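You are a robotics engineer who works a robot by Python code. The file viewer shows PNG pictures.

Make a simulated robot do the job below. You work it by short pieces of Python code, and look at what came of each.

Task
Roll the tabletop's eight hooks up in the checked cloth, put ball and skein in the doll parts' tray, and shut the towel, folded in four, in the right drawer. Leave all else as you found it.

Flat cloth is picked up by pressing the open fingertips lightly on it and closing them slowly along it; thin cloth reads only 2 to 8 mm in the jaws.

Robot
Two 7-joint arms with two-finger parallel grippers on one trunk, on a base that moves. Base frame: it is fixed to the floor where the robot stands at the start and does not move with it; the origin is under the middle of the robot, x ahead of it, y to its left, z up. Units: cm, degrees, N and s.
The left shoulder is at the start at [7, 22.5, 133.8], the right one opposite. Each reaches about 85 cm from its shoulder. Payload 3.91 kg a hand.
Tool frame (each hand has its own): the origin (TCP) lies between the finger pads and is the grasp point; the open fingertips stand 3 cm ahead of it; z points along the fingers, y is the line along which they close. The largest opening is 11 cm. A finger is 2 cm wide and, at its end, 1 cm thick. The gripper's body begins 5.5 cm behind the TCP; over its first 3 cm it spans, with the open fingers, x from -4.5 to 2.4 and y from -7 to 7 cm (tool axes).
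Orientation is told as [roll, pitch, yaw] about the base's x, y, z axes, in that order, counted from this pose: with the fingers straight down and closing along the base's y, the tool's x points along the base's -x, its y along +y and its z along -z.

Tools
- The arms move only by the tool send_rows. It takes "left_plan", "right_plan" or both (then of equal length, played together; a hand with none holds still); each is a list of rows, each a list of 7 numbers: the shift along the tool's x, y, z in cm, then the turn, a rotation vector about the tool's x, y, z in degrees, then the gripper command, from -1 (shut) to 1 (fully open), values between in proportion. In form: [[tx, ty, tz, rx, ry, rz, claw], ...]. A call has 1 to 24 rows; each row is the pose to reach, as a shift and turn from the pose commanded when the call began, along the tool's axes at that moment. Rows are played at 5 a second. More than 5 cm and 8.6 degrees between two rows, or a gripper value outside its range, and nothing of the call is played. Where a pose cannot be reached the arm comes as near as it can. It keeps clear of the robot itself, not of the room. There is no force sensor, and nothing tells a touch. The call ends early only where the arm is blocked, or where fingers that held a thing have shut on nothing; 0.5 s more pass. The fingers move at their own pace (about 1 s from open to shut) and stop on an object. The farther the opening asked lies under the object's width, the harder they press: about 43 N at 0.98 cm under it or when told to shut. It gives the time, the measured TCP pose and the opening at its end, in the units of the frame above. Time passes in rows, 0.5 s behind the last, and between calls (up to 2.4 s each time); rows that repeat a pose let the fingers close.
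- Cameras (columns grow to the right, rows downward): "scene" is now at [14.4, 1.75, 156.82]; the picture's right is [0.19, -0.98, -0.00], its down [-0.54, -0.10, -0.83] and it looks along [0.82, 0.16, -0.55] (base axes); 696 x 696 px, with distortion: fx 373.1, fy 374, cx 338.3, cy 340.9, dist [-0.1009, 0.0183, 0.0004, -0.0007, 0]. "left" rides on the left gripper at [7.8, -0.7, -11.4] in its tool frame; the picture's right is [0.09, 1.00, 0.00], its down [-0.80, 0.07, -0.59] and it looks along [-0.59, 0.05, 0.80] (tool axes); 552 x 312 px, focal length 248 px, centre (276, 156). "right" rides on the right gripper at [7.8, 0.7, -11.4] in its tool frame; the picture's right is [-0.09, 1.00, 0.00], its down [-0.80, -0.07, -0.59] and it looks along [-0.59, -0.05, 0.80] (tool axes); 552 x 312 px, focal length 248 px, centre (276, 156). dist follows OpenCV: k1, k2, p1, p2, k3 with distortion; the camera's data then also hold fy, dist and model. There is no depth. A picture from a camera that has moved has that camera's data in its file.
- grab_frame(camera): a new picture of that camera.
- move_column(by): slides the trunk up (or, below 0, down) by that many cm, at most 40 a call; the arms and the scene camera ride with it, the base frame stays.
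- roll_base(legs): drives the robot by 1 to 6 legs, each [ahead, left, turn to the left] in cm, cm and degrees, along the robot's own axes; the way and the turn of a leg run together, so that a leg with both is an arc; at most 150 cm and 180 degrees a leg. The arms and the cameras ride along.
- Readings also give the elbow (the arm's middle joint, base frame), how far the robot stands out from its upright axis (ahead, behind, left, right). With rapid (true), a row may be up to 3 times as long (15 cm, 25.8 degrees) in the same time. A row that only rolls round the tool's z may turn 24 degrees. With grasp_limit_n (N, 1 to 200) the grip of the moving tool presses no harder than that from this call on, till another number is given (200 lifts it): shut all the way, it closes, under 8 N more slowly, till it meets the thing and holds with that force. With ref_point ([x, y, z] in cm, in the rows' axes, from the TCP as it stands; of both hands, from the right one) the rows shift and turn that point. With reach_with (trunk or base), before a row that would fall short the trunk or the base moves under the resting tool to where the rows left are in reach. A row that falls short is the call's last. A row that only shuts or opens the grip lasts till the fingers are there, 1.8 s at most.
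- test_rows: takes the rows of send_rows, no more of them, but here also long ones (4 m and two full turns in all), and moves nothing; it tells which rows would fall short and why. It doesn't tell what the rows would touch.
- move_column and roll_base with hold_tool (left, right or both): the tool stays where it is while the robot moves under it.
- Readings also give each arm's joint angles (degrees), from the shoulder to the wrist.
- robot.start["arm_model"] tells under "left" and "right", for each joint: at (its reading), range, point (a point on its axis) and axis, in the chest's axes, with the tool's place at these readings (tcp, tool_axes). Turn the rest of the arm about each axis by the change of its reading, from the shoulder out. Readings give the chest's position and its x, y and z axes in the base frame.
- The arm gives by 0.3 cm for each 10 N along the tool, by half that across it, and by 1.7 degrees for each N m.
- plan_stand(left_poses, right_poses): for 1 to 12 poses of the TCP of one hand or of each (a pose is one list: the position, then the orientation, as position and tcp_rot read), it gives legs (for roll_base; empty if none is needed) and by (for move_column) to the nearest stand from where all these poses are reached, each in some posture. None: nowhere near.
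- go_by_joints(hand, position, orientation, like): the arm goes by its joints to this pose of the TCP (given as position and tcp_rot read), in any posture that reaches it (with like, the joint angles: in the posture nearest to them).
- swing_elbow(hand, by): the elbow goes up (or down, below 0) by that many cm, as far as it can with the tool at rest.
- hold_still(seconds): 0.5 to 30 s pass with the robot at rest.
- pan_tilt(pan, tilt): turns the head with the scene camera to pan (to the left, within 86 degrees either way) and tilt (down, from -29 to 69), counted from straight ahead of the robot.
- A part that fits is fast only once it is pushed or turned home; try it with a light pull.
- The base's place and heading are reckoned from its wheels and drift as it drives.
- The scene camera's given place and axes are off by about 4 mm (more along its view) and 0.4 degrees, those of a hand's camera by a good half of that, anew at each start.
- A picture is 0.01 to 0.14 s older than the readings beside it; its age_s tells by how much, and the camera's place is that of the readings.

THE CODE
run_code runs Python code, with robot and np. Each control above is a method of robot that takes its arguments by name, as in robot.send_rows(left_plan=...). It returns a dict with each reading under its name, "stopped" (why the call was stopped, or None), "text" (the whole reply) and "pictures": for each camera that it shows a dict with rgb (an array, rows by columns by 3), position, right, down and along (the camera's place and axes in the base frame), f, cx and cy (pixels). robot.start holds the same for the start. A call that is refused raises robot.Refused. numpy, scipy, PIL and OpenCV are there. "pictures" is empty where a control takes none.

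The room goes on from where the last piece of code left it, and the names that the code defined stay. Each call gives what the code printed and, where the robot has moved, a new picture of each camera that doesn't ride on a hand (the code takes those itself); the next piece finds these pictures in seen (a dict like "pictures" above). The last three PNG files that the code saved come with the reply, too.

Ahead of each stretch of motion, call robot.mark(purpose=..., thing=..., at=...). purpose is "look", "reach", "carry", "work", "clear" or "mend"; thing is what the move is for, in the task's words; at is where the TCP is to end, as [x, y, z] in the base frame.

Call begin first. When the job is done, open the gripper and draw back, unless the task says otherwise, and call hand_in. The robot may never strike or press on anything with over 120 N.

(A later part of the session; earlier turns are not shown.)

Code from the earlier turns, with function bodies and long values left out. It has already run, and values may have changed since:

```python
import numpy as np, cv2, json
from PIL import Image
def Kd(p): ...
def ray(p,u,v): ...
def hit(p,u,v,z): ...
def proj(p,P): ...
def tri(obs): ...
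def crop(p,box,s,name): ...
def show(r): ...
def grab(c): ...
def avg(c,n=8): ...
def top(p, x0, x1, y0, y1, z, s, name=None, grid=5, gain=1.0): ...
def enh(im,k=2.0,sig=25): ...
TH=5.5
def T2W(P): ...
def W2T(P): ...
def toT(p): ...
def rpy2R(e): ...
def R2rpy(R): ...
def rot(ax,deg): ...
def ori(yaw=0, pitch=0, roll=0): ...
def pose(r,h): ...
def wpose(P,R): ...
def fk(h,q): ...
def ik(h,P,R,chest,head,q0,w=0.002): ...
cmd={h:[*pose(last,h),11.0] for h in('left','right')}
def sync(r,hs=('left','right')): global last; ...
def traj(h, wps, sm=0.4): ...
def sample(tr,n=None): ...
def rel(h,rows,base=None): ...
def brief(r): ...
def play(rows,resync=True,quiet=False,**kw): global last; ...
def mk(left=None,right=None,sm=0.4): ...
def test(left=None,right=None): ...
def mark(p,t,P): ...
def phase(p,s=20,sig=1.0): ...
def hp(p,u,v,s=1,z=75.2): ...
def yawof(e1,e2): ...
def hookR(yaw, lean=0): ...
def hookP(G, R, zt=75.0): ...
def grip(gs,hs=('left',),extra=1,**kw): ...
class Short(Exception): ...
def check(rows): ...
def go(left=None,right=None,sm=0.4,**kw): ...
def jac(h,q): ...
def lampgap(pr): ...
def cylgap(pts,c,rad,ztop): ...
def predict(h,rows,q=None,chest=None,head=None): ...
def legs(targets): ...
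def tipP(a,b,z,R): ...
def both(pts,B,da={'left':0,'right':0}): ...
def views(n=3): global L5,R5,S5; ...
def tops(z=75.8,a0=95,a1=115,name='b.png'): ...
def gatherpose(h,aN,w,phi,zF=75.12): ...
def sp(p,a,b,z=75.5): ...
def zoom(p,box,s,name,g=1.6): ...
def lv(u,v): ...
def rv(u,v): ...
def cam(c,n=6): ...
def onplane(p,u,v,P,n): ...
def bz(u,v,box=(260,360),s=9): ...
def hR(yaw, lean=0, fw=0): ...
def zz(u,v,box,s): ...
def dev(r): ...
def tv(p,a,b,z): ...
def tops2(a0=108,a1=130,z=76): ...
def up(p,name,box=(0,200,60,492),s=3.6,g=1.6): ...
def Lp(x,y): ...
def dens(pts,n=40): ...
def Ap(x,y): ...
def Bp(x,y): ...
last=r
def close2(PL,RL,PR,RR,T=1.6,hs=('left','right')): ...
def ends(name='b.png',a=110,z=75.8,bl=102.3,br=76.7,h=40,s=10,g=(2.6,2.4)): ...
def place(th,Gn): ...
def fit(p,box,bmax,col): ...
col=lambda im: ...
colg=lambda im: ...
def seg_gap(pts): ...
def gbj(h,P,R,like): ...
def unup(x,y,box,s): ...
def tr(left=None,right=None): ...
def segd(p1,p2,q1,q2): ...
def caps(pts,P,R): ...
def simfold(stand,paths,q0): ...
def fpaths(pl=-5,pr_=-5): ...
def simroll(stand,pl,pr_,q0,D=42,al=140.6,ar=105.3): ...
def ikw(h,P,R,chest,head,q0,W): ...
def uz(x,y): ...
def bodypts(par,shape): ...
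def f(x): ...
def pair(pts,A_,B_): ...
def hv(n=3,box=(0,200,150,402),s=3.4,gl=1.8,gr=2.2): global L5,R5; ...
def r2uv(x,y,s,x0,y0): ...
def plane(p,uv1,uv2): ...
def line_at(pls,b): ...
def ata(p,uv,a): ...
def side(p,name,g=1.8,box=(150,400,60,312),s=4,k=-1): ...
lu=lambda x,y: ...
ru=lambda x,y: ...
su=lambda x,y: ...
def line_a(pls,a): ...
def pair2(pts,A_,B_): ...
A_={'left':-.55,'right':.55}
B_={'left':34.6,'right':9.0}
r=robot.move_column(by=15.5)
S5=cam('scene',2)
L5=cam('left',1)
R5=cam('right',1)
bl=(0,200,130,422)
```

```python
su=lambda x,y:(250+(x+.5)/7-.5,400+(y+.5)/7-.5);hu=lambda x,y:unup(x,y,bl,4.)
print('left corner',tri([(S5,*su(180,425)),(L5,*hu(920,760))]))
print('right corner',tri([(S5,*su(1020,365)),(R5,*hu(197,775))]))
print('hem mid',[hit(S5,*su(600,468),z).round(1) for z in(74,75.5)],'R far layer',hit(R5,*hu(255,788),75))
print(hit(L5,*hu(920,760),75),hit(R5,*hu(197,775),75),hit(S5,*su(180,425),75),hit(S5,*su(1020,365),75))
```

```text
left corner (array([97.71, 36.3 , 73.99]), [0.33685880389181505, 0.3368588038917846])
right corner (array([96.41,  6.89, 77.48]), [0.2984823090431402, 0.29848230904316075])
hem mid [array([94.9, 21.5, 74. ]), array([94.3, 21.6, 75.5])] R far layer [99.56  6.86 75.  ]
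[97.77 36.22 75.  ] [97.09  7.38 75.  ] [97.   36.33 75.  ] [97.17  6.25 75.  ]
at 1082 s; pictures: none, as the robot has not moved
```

```python
mark('carry','towel',[94,12.8,105])
x=W2T(list(last['robot x, y, heading'][:2])+[0]);hd=last['robot x, y, heading'][2]-TH
r=robot.roll_base(legs=legs([(x[0]-.3,x[1]-9.1,hd)]));sync(r);brief(r)
S5=cam('scene',1);zoom(S5,(230,400,470,590),5,'b.png',g=2.)
```

```text
left [ 92.67  25.25 115.67] rpy [ 27.9   0.  -88.8] w 0.53 q [1.3, -4.9, -12.4, 124.2, -48.7, -103.1, -32.8] elb [ 57.  35. 114.]
right [ 93.78  -0.34 115.65] rpy [-28.1  -0.2  91. ] w 0.59 q [-3.1, -2.6, -3.9, 128.6, -29.7, -98.4, -58.6] elb [ 55.  -6. 114.]
t 1084.1 chest [ 47.83  15.09 143.63] head 1.1 stopped None
at 1084 s; pictures: scene, b.png
```

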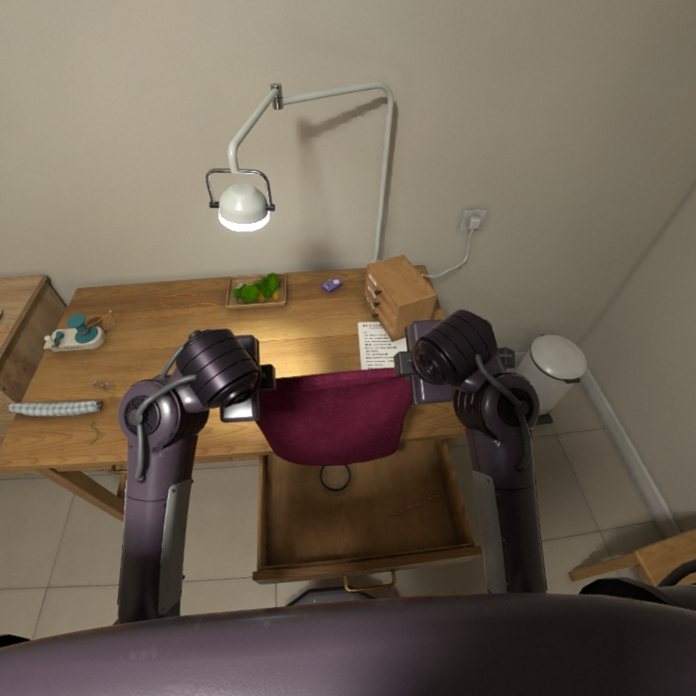

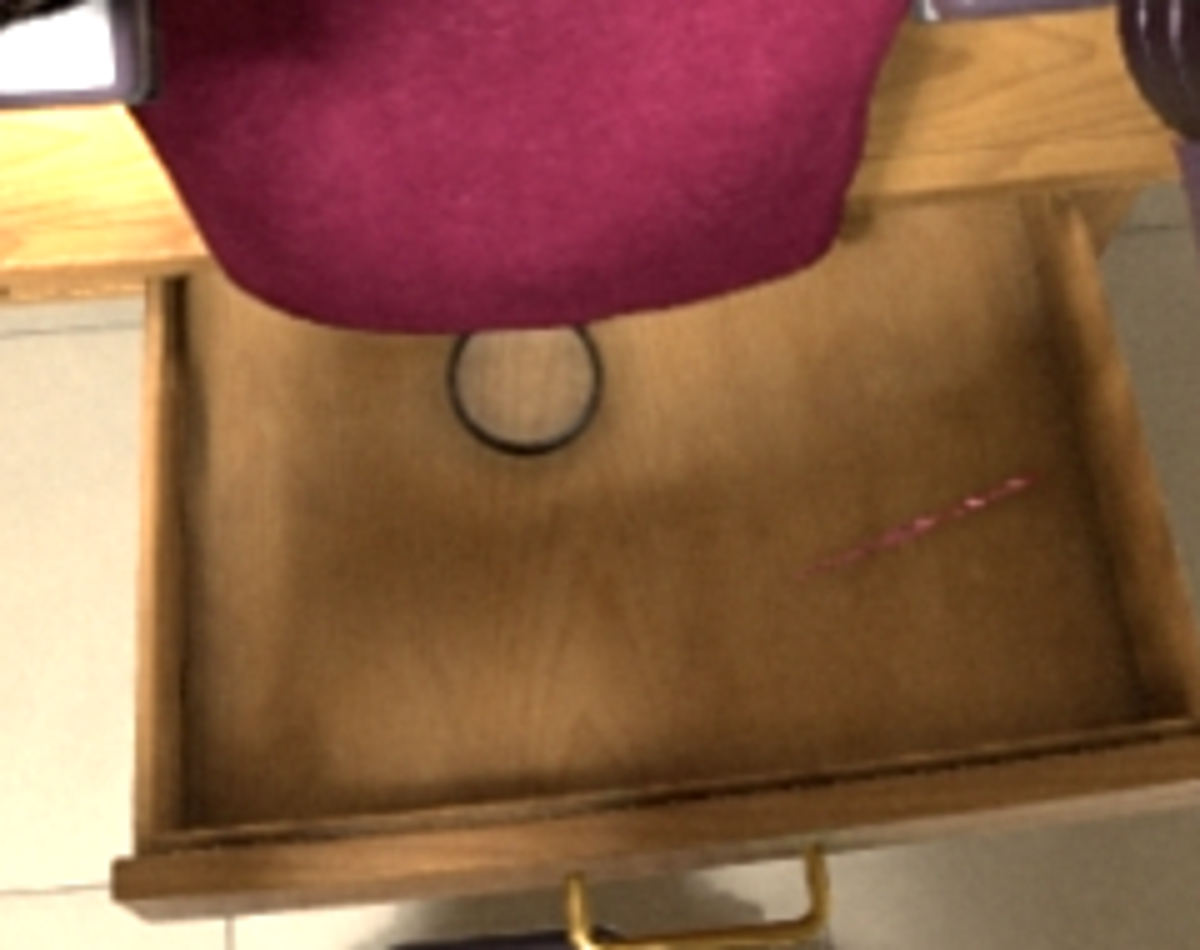

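```python
r=robot.move_column(by=-10);sync(r);brief(r)
S5=cam('scene',2);zoom(S5,(230,380,470,600),5,'b.png',g=2.)
hv(1,box=(0,200,130,422),s=2.9,gl=1.8,gr=1.9)
for h in('left','right'):
    P,R=cmd[h][:2];print(h,P+3*R[:,2])
```

```text
left [ 92.66  25.41 105.73] rpy [ 28.   -0.1 -88.8] w 0.53 q [1.4, -5.2, -12.2, 124.1, -49.2, -103.3, -32.5] elb [ 57.  35. 104.]
right [ 93.8   -0.14 105.77] rpy [-28.2  -0.1  91. ] w 0.59 q [-3.0, -2.8, -3.7, 128.5, -30.0, -98.5, -58.5] elb [ 55.  -5. 104.]
t 1088.1 chest [ 47.81  15.31 133.66] head 1.1 stopped None
left [ 94.07  25.43 103.08]
right [ 95.22  -0.11 103.13]
at 1089 s; pictures: scene, b.png, a.png
```

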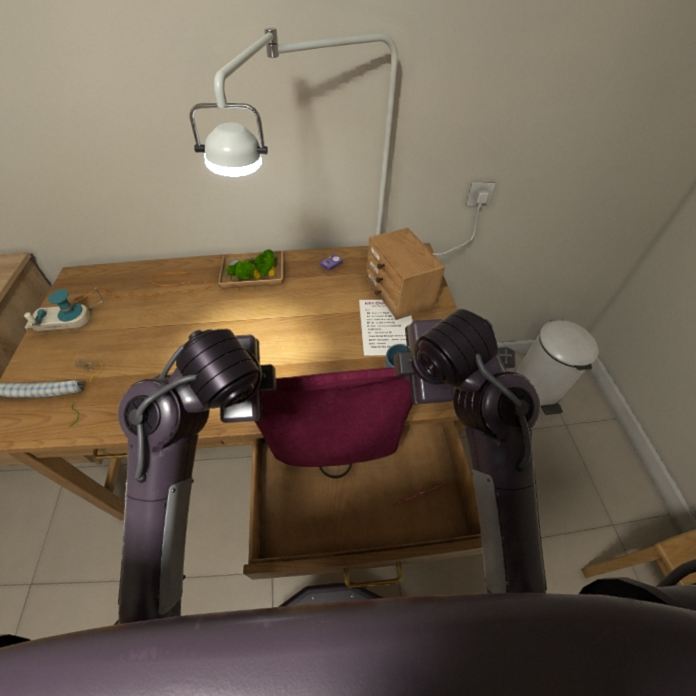

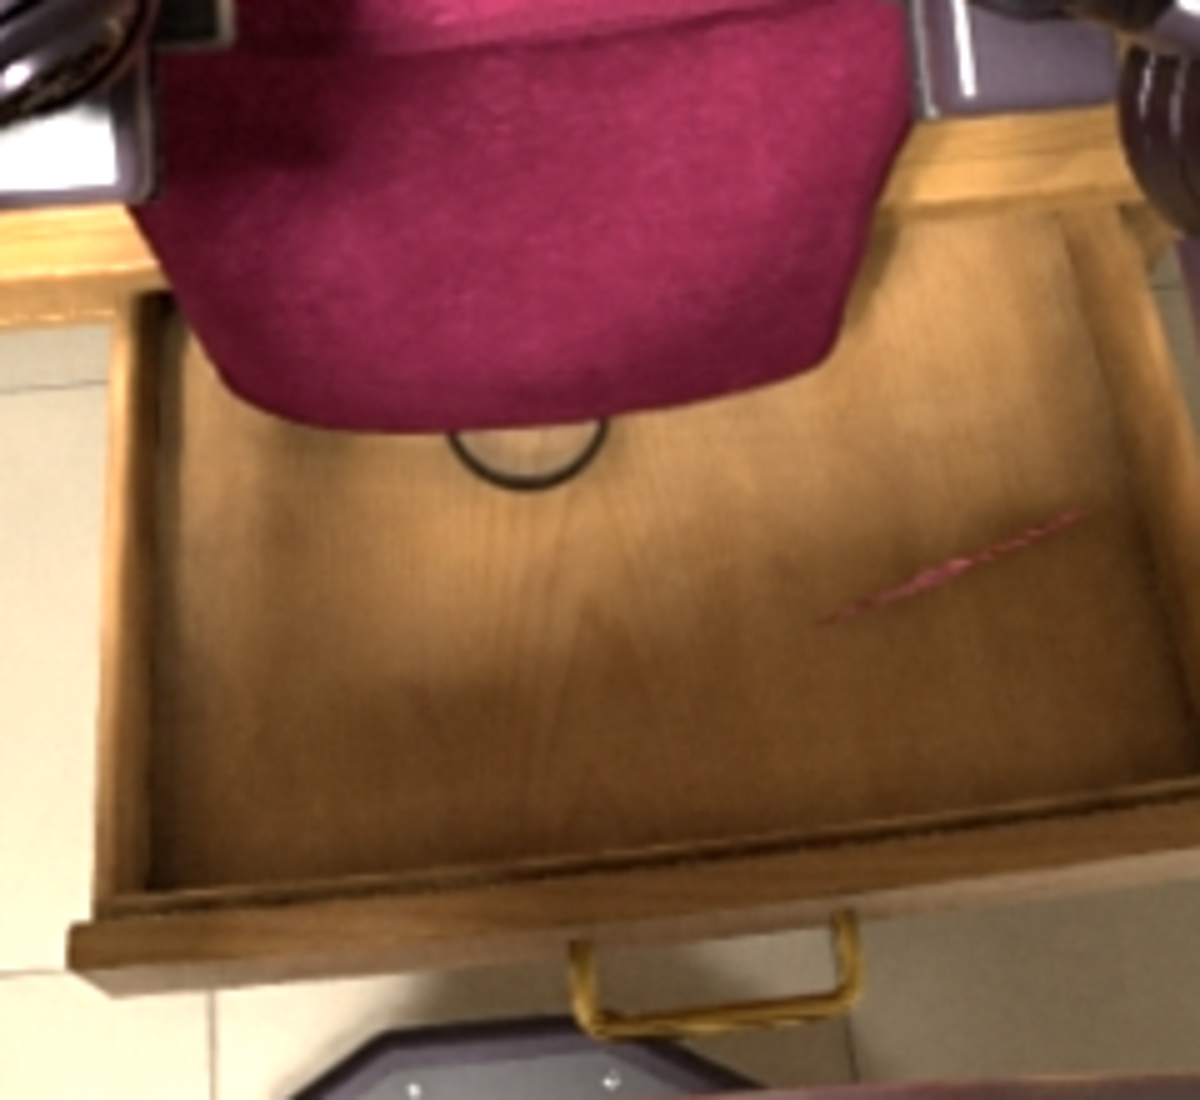

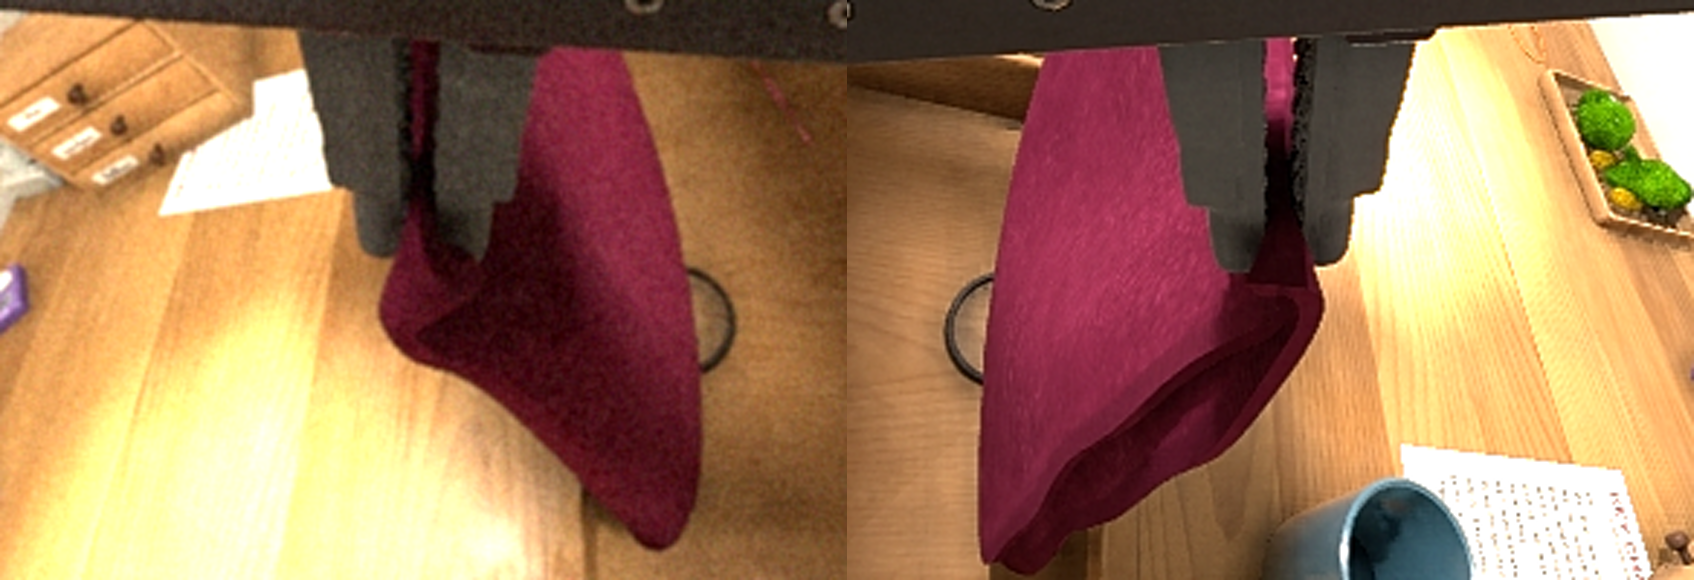

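```python
B_={'left':25.45,'right':-.12}
mark('work','towel',[77,12.5,87])
seq=[dict(a=96.0,z=101.9,pit=-28,g=0,T=.6),dict(a=93.5,z=99.8,pit=-26,T=.5),dict(a=89.5,z=96,pit=-22,db=-.1,T=.7),dict(a=85,z=91.5,pit=-16,db=-.2,T=.8)]
rest=[dict(a=77,z=83.5,pit=-10,db=-.4,T=1.),dict(a=93,z=66.5,pit=-15,db=0,T=1.5)]
tr(*pair2(seq+rest[:1],A_,B_));tr(*pair2(seq+rest,A_,B_))
r=go(*pair2(seq,A_,B_),resync=False)
S5=cam('scene',2);zoom(S5,(230,380,470,600),5,'b.png',g=2.)
hv(1,box=(0,220,100,452),s=2.4,gl=1.8,gr=1.9)
```

```text
ok left 22.1 [-16.0, 23.0, -30.0, 118.0, -47.0, -83.0, -6.0] elb [48.0, 48.0, 106.0] wr [73.0, 25.0, 105.0] right 30.7 [-31.0, 18.0, -13.0, 123.0, -27.0, -79.0, -42.0] elb [42.0, -16.0, 108.0] wr [74.0, -1.0, 105.0]
ok left 22.2 [19.0, 18.0, -57.0, 64.0, -20.0, -49.0, -16.0] elb [64.0, 46.0, 107.0] wr [87.0, 25.0, 88.0] right 30.7 [5.0, 15.0, -31.0, 68.0, -13.0, -51.0, -47.0] elb [59.0, -14.0, 105.0] wr [88.0, -0.0, 88.0]
left [83.58 25.26 94.29] rpy [ 16.1   0.  -88.7] w 0.53 q [-13.3, 6.1, -17.4, 122.9, -49.3, -94.6, -22.4] elb [ 49.  40. 104.]
right [84.69 -0.3  94.3 ] rpy [-16.    0.1  91.3] w 0.59 q [-20.9, 4.7, -6.2, 127.4, -30.7, -90.1, -51.9] elb [ 46.  -9. 105.]
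t 1092.1 chest [ 47.7   15.31 133.66] head 1.1 stopped None
at 1093 s; pictures: scene, b.png, a.png
```

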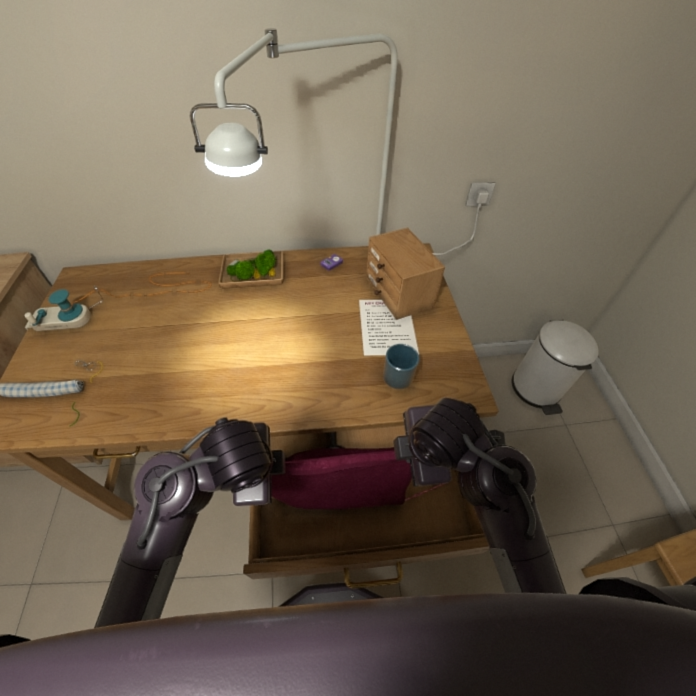

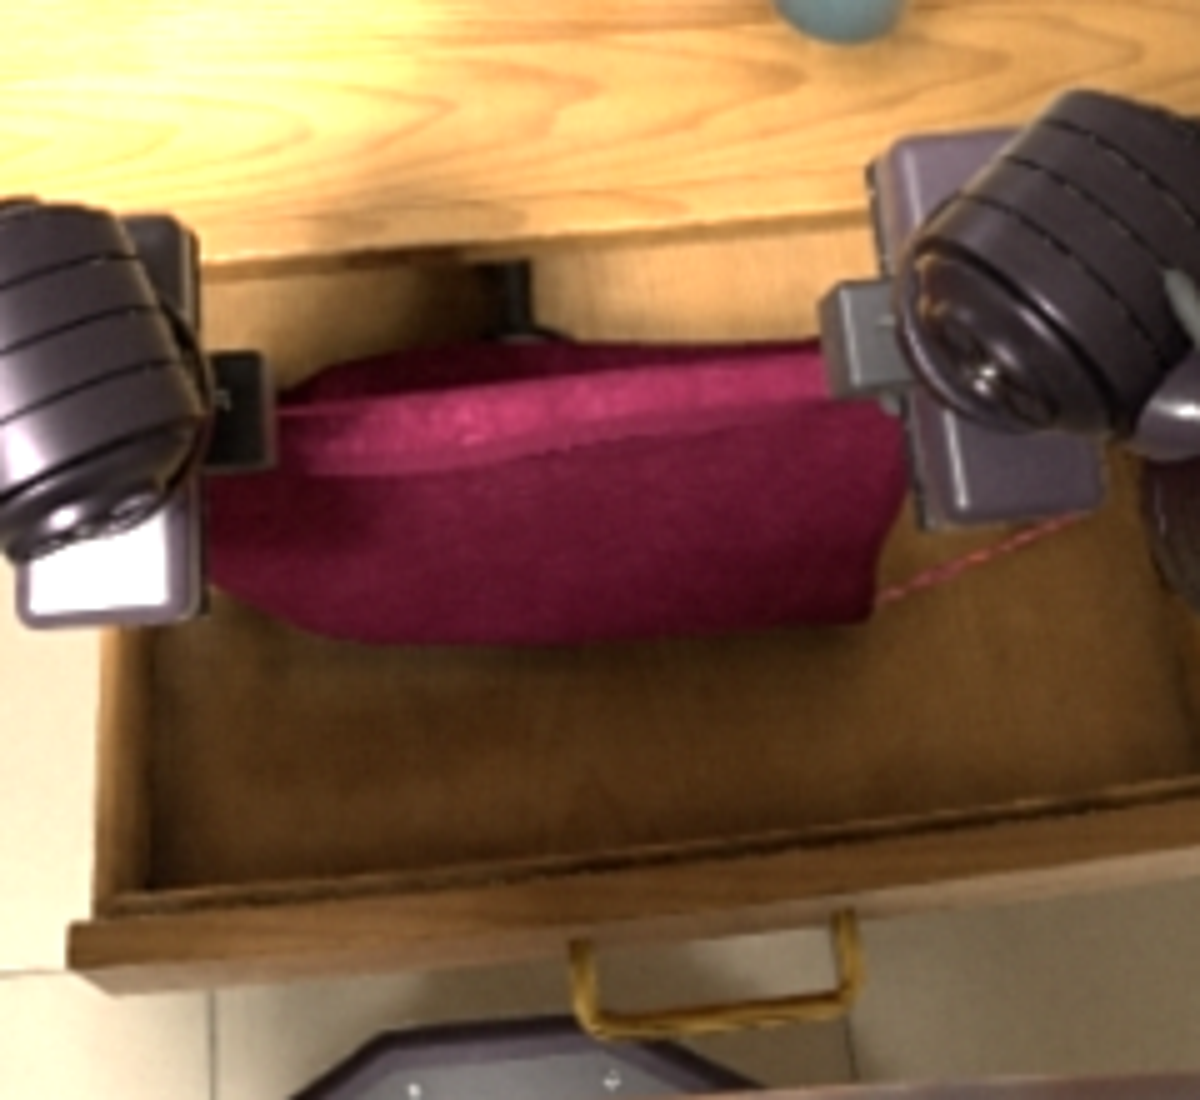

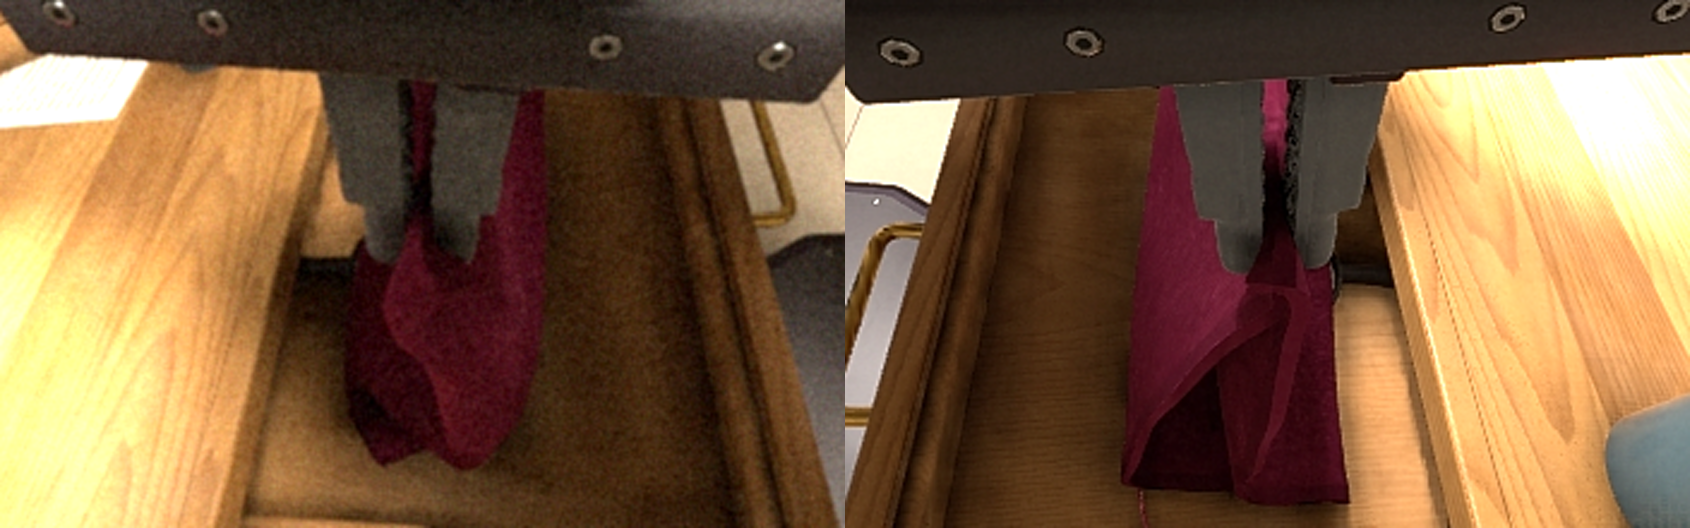

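```python
L5=cam('left',6);R5=cam('right',4)
up(L5,'a.png',box=(10,150,200,340),s=8.,g=3.2);up(R5,'c.png',box=(0,150,200,360),s=7.,g=3.2)
A=top(L5,74,104,0,34,64.3,20,None,grid=2,gain=2.8);B=top(R5,74,104,-10,24,64.3,20,None,grid=2,gain=2.8)
Image.fromarray(np.hstack([A,B])).save('b.png');print(L5['position'],R5['position'])
```

```text
[ 79.57  33.06 105.06] [ 80.87  -8.07 105.03]
at 1093 s; pictures: a.png, c.png, b.png
```

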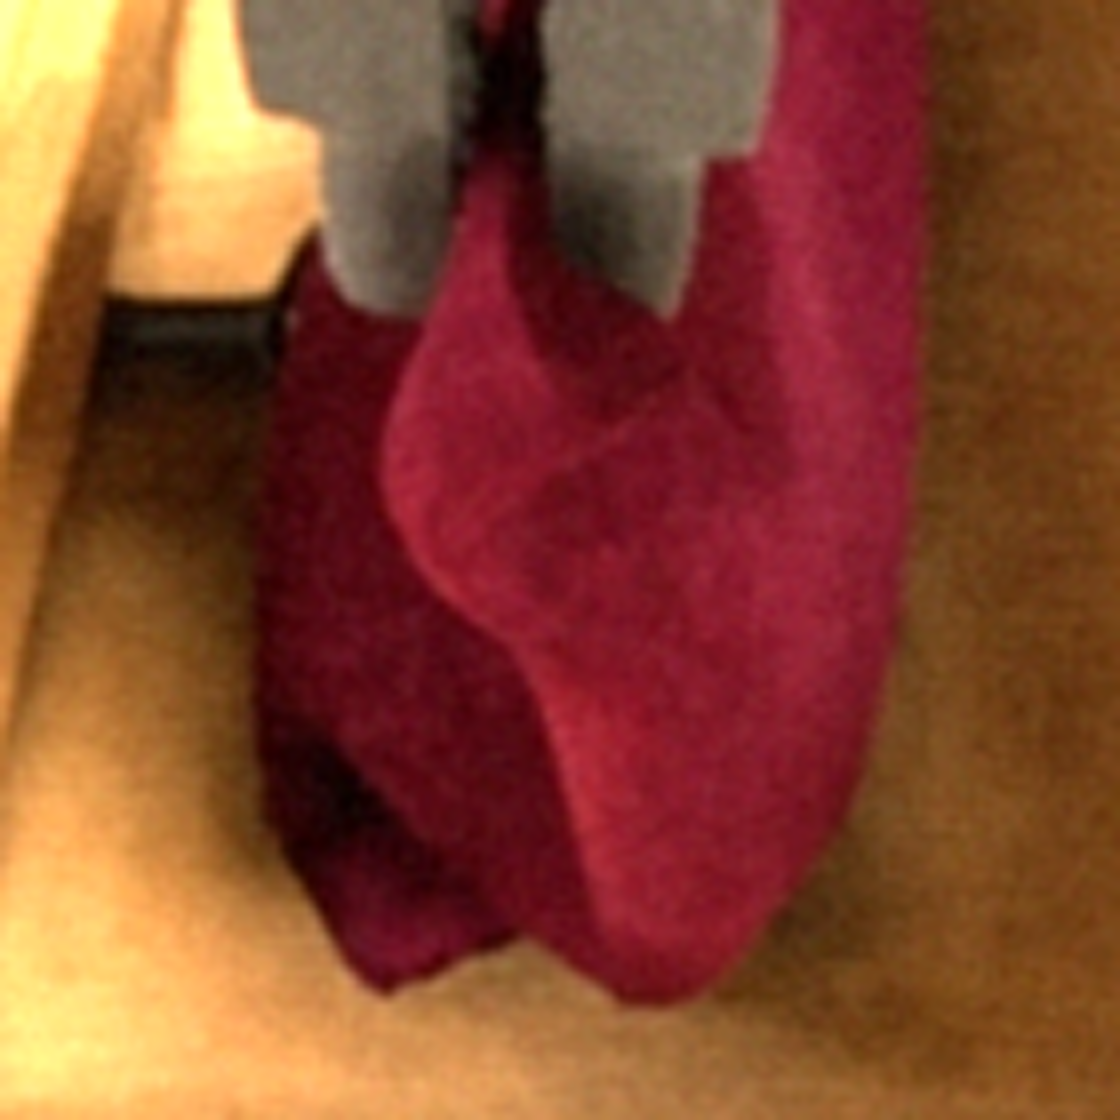

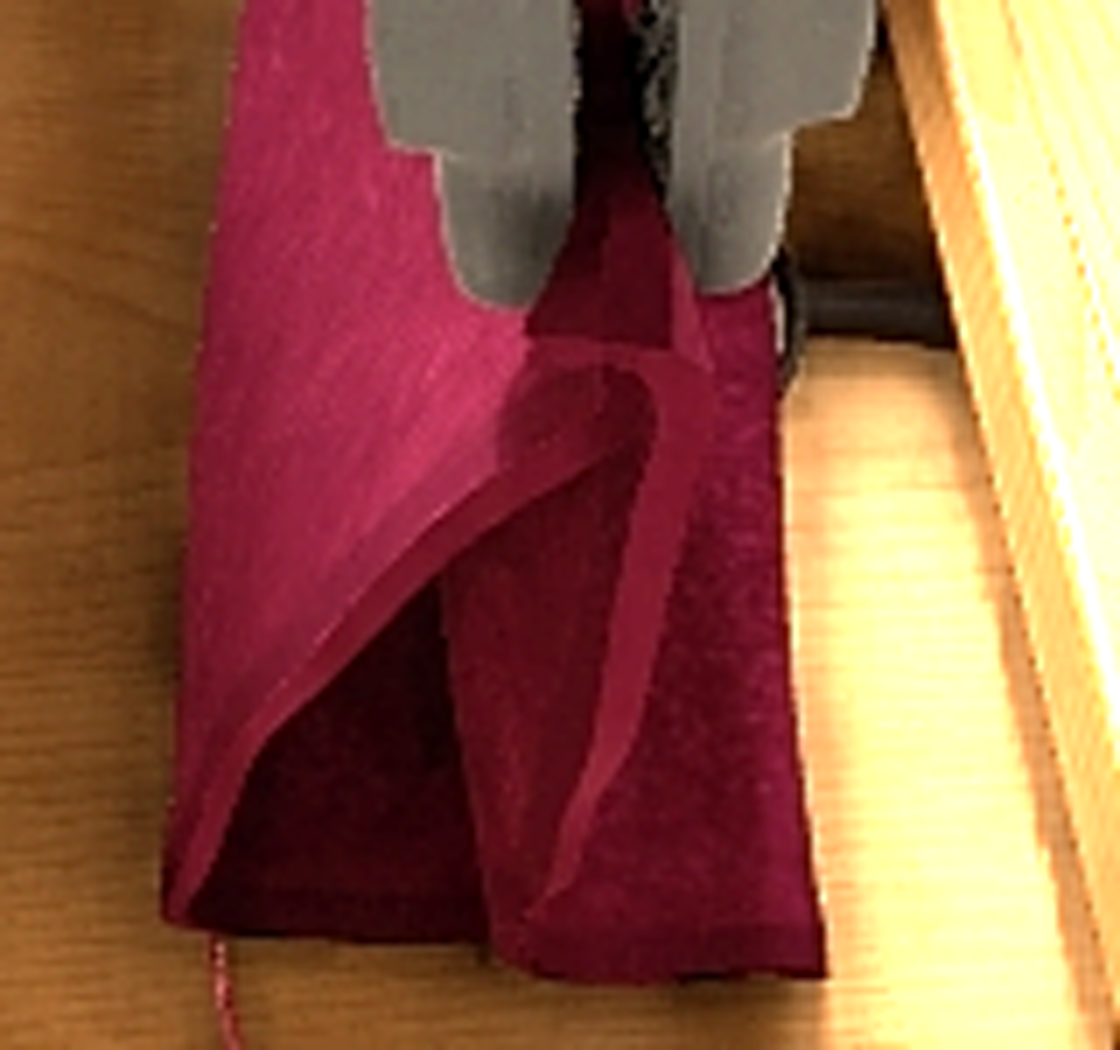

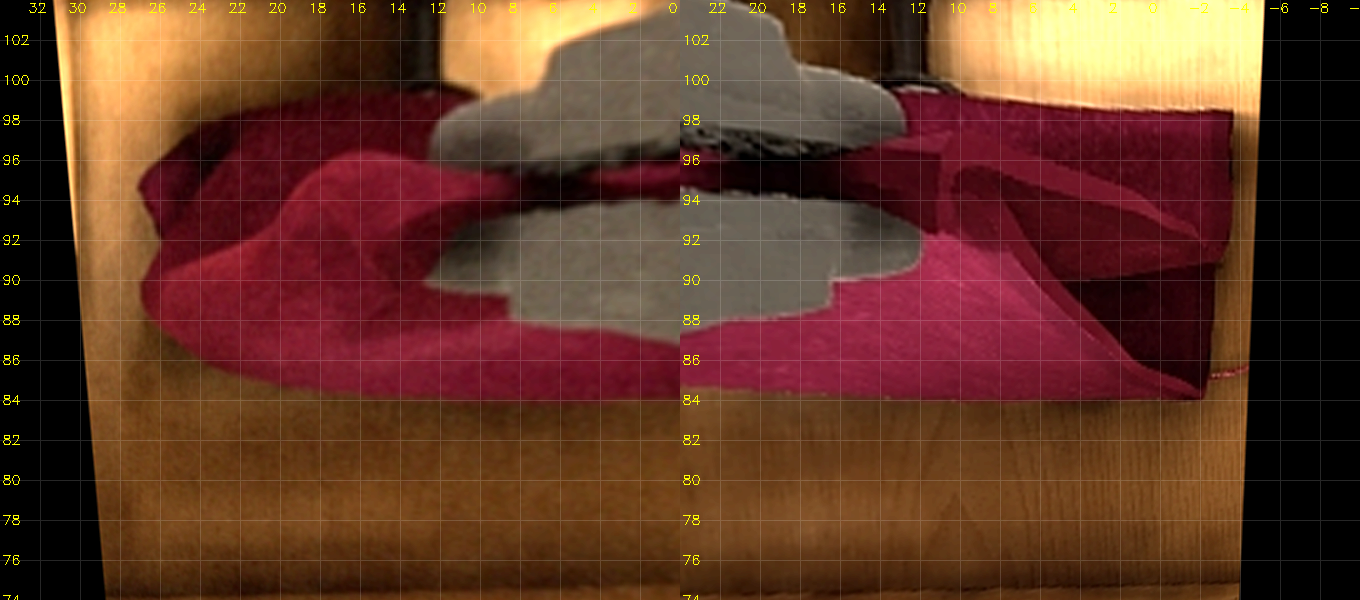

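```python
seq=[dict(a=79,z=88.3,pit=-12,db=-.3,g=0,T=.8),dict(a=73.5,z=85.5,pit=-6,db=-.4,T=.9)]
r=go(*pair2(seq,A_,B_),resync=False)
S5=cam('scene',2);zoom(S5,(230,380,470,600),5,'c.png',g=2.)
L5=cam('left',5);R5=cam('right',3)
def hv2(gl=2.8,gr=2.8,box=(0,190,150,402),s=3.4):
    Image.fromarray(np.hstack([cv2.resize(np.clip(p['rgb'][box[0]:box[1],box[2]:box[3]][::-1,::-1]*g,0,255).astype(np.uint8),None,fx=s,fy=s,interpolation=cv2.INTER_CUBIC) for p,g in((L5,gl),(R5,gr))])).save('a.png')
hv2(box=(0,190,110,442),s=2.6)
A=top(L5,72,104,0,34,64.3,20,None,grid=2,gain=2.6);B=top(R5,72,104,-10,24,64.3,20,None,grid=2,gain=2.6)
Image.fromarray(np.hstack([A,B])).save('b.png')
```

```text
left [72.64 25.03 88.42] rpy [  6.1   0.1 -88.6] w 0.53 q [-25.4, 15.8, -23.4, 124.6, -48.3, -89.7, -13.4] elb [ 43.  45. 107.]
right [73.73 -0.53 88.44] rpy [-5.9 -0.1 91.4] w 0.59 q [-37.0, 11.7, -8.4, 129.5, -30.6, -84.6, -45.8] elb [ 39. -13. 109.]
t 1095.3 chest [ 47.59  15.31 133.66] head 1.1 stopped None
at 1097 s; pictures: scene, c.png, a.png, b.png
```

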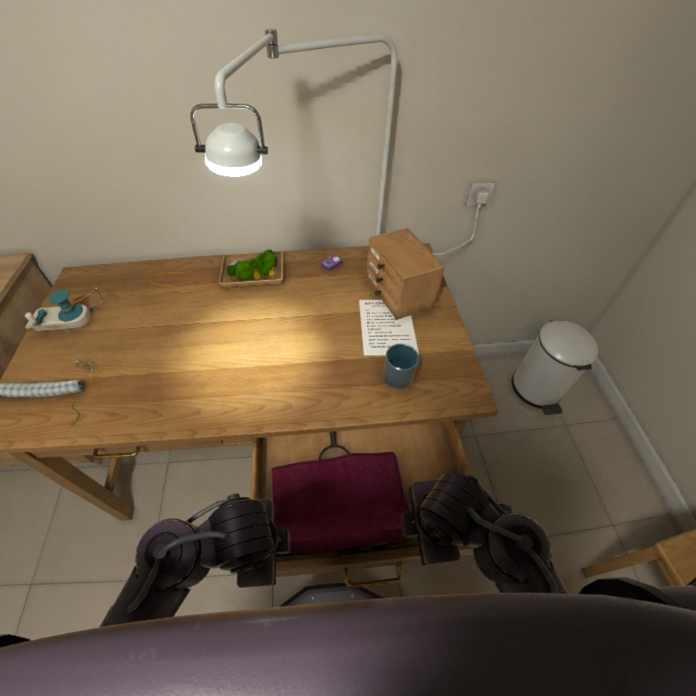

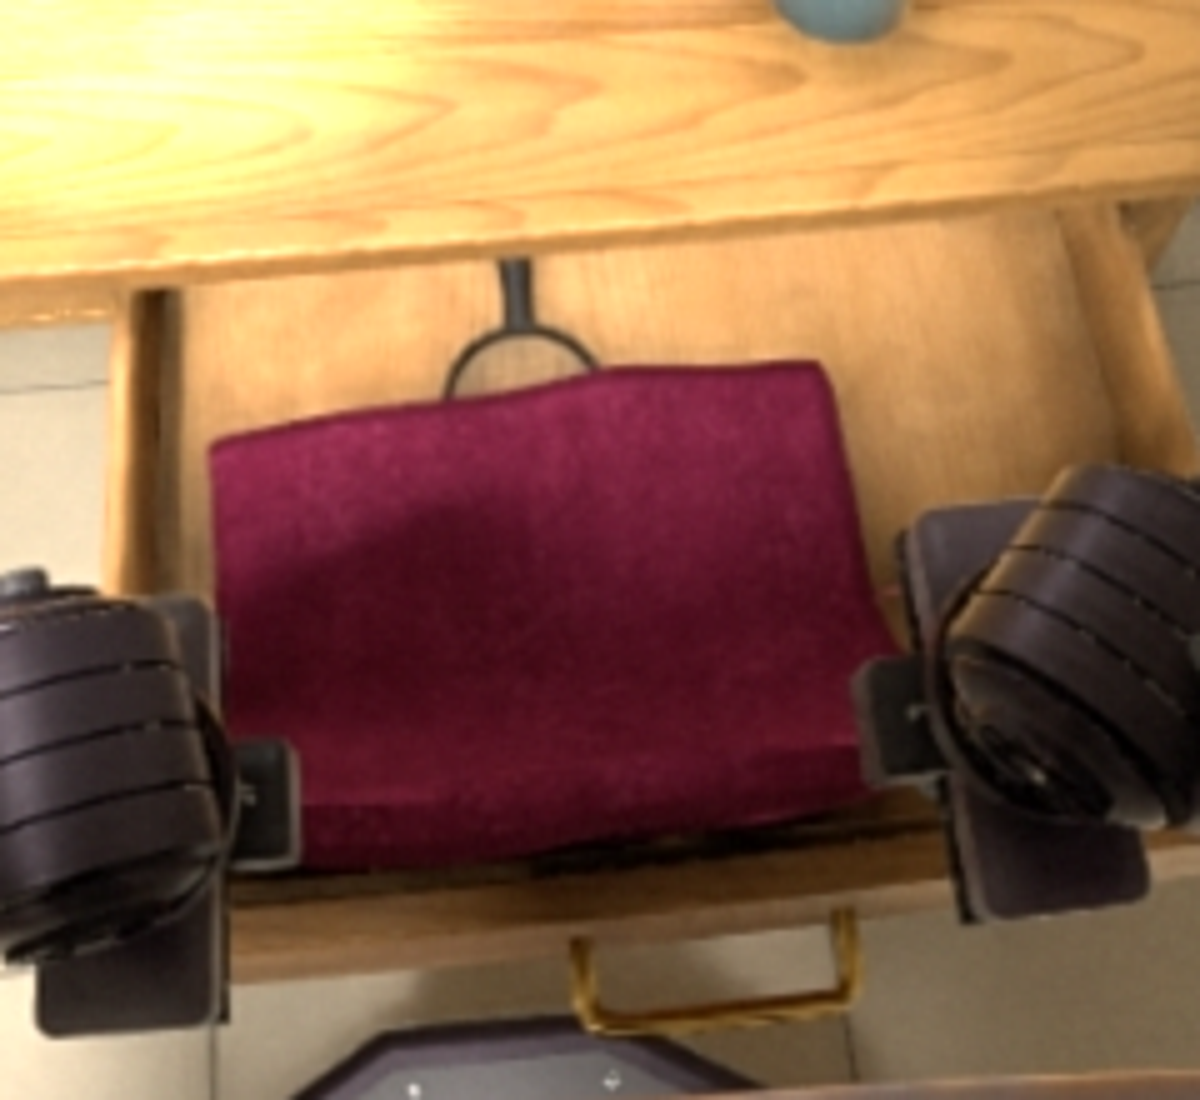

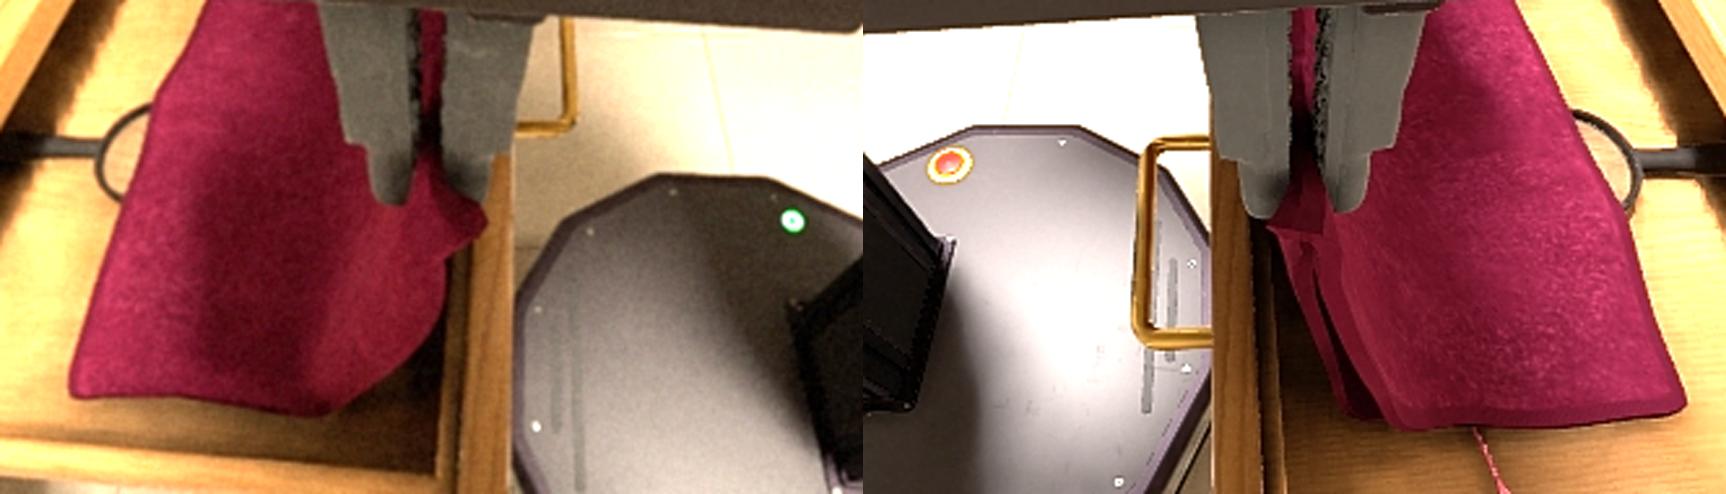

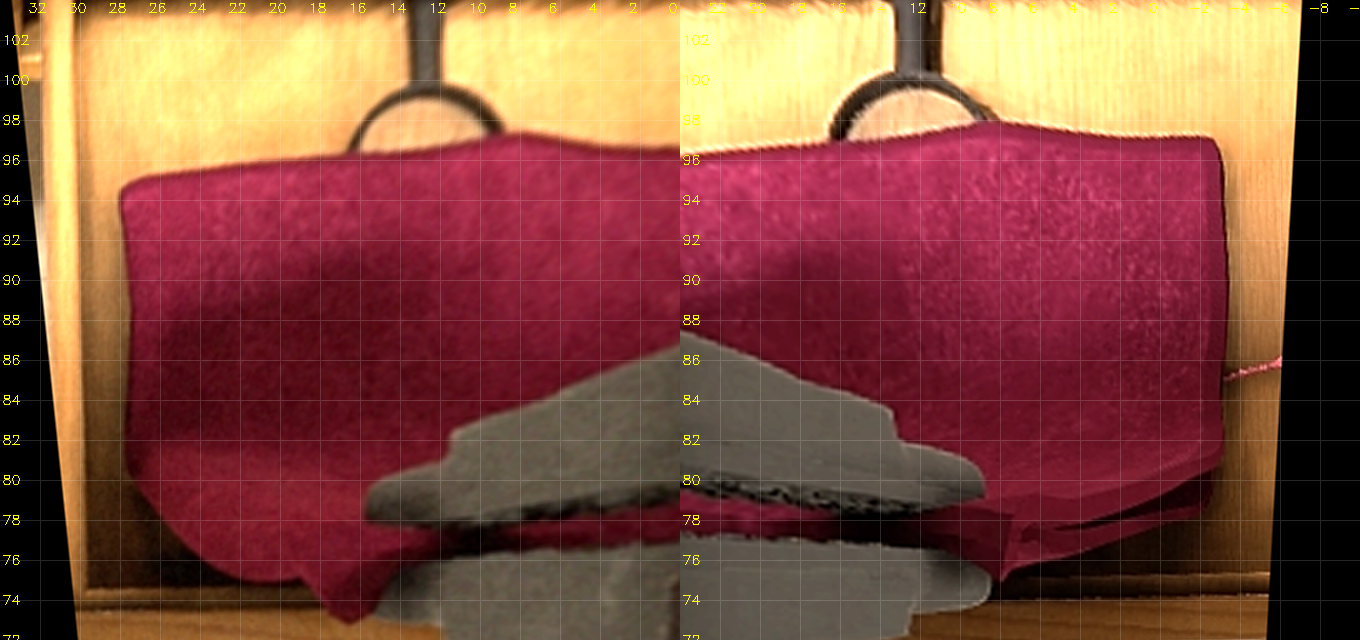

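```python
mark('work','towel',[91,12.5,69])
seq=[dict(a=74.5,z=82,pit=-6,db=-.4,g=0,T=.6),dict(a=79.5,z=78,pit=-8,db=-.4,T=.7),dict(a=85.5,z=73,pit=-10,db=-.35,T=.8),dict(al=89.3,ar=89.7,z=68.8,pit=-12,db=-.3,T=.7)]
r=go(*pair2(seq,A_,B_),resync=False)
S5=cam('scene',3);zoom(S5,(230,380,470,600),5,'c.png',g=2.)
L5=cam('left',5);R5=cam('right',3)
hv2(box=(0,190,90,462),s=2.3,gl=2.4,gr=2.4)
A=top(L5,72,104,14,34,65,28,None,grid=2,gain=2.6);B=top(R5,72,104,-10,10,65,28,None,grid=2,gain=2.6)
Image.fromarray(np.hstack([A,B])).save('b.png')
```

```text
left [88.14 25.14 71.68] rpy [ 11.9   0.  -88.8] w 0.53 q [11.9, 20.8, -51.1, 75.9, -23.9, -57.0, -16.4] elb [ 61.  47. 106.]
right [89.53 -0.39 71.66] rpy [-12.    0.   91.5] w 0.59 q [-1.5, 17.4, -26.8, 79.1, -16.6, -57.6, -45.8] elb [ 56. -15. 105.]
t 1101.3 chest [ 47.81  15.33 133.66] head 1.1 stopped None
at 1101 s; pictures: scene, c.png, a.png, b.png
```

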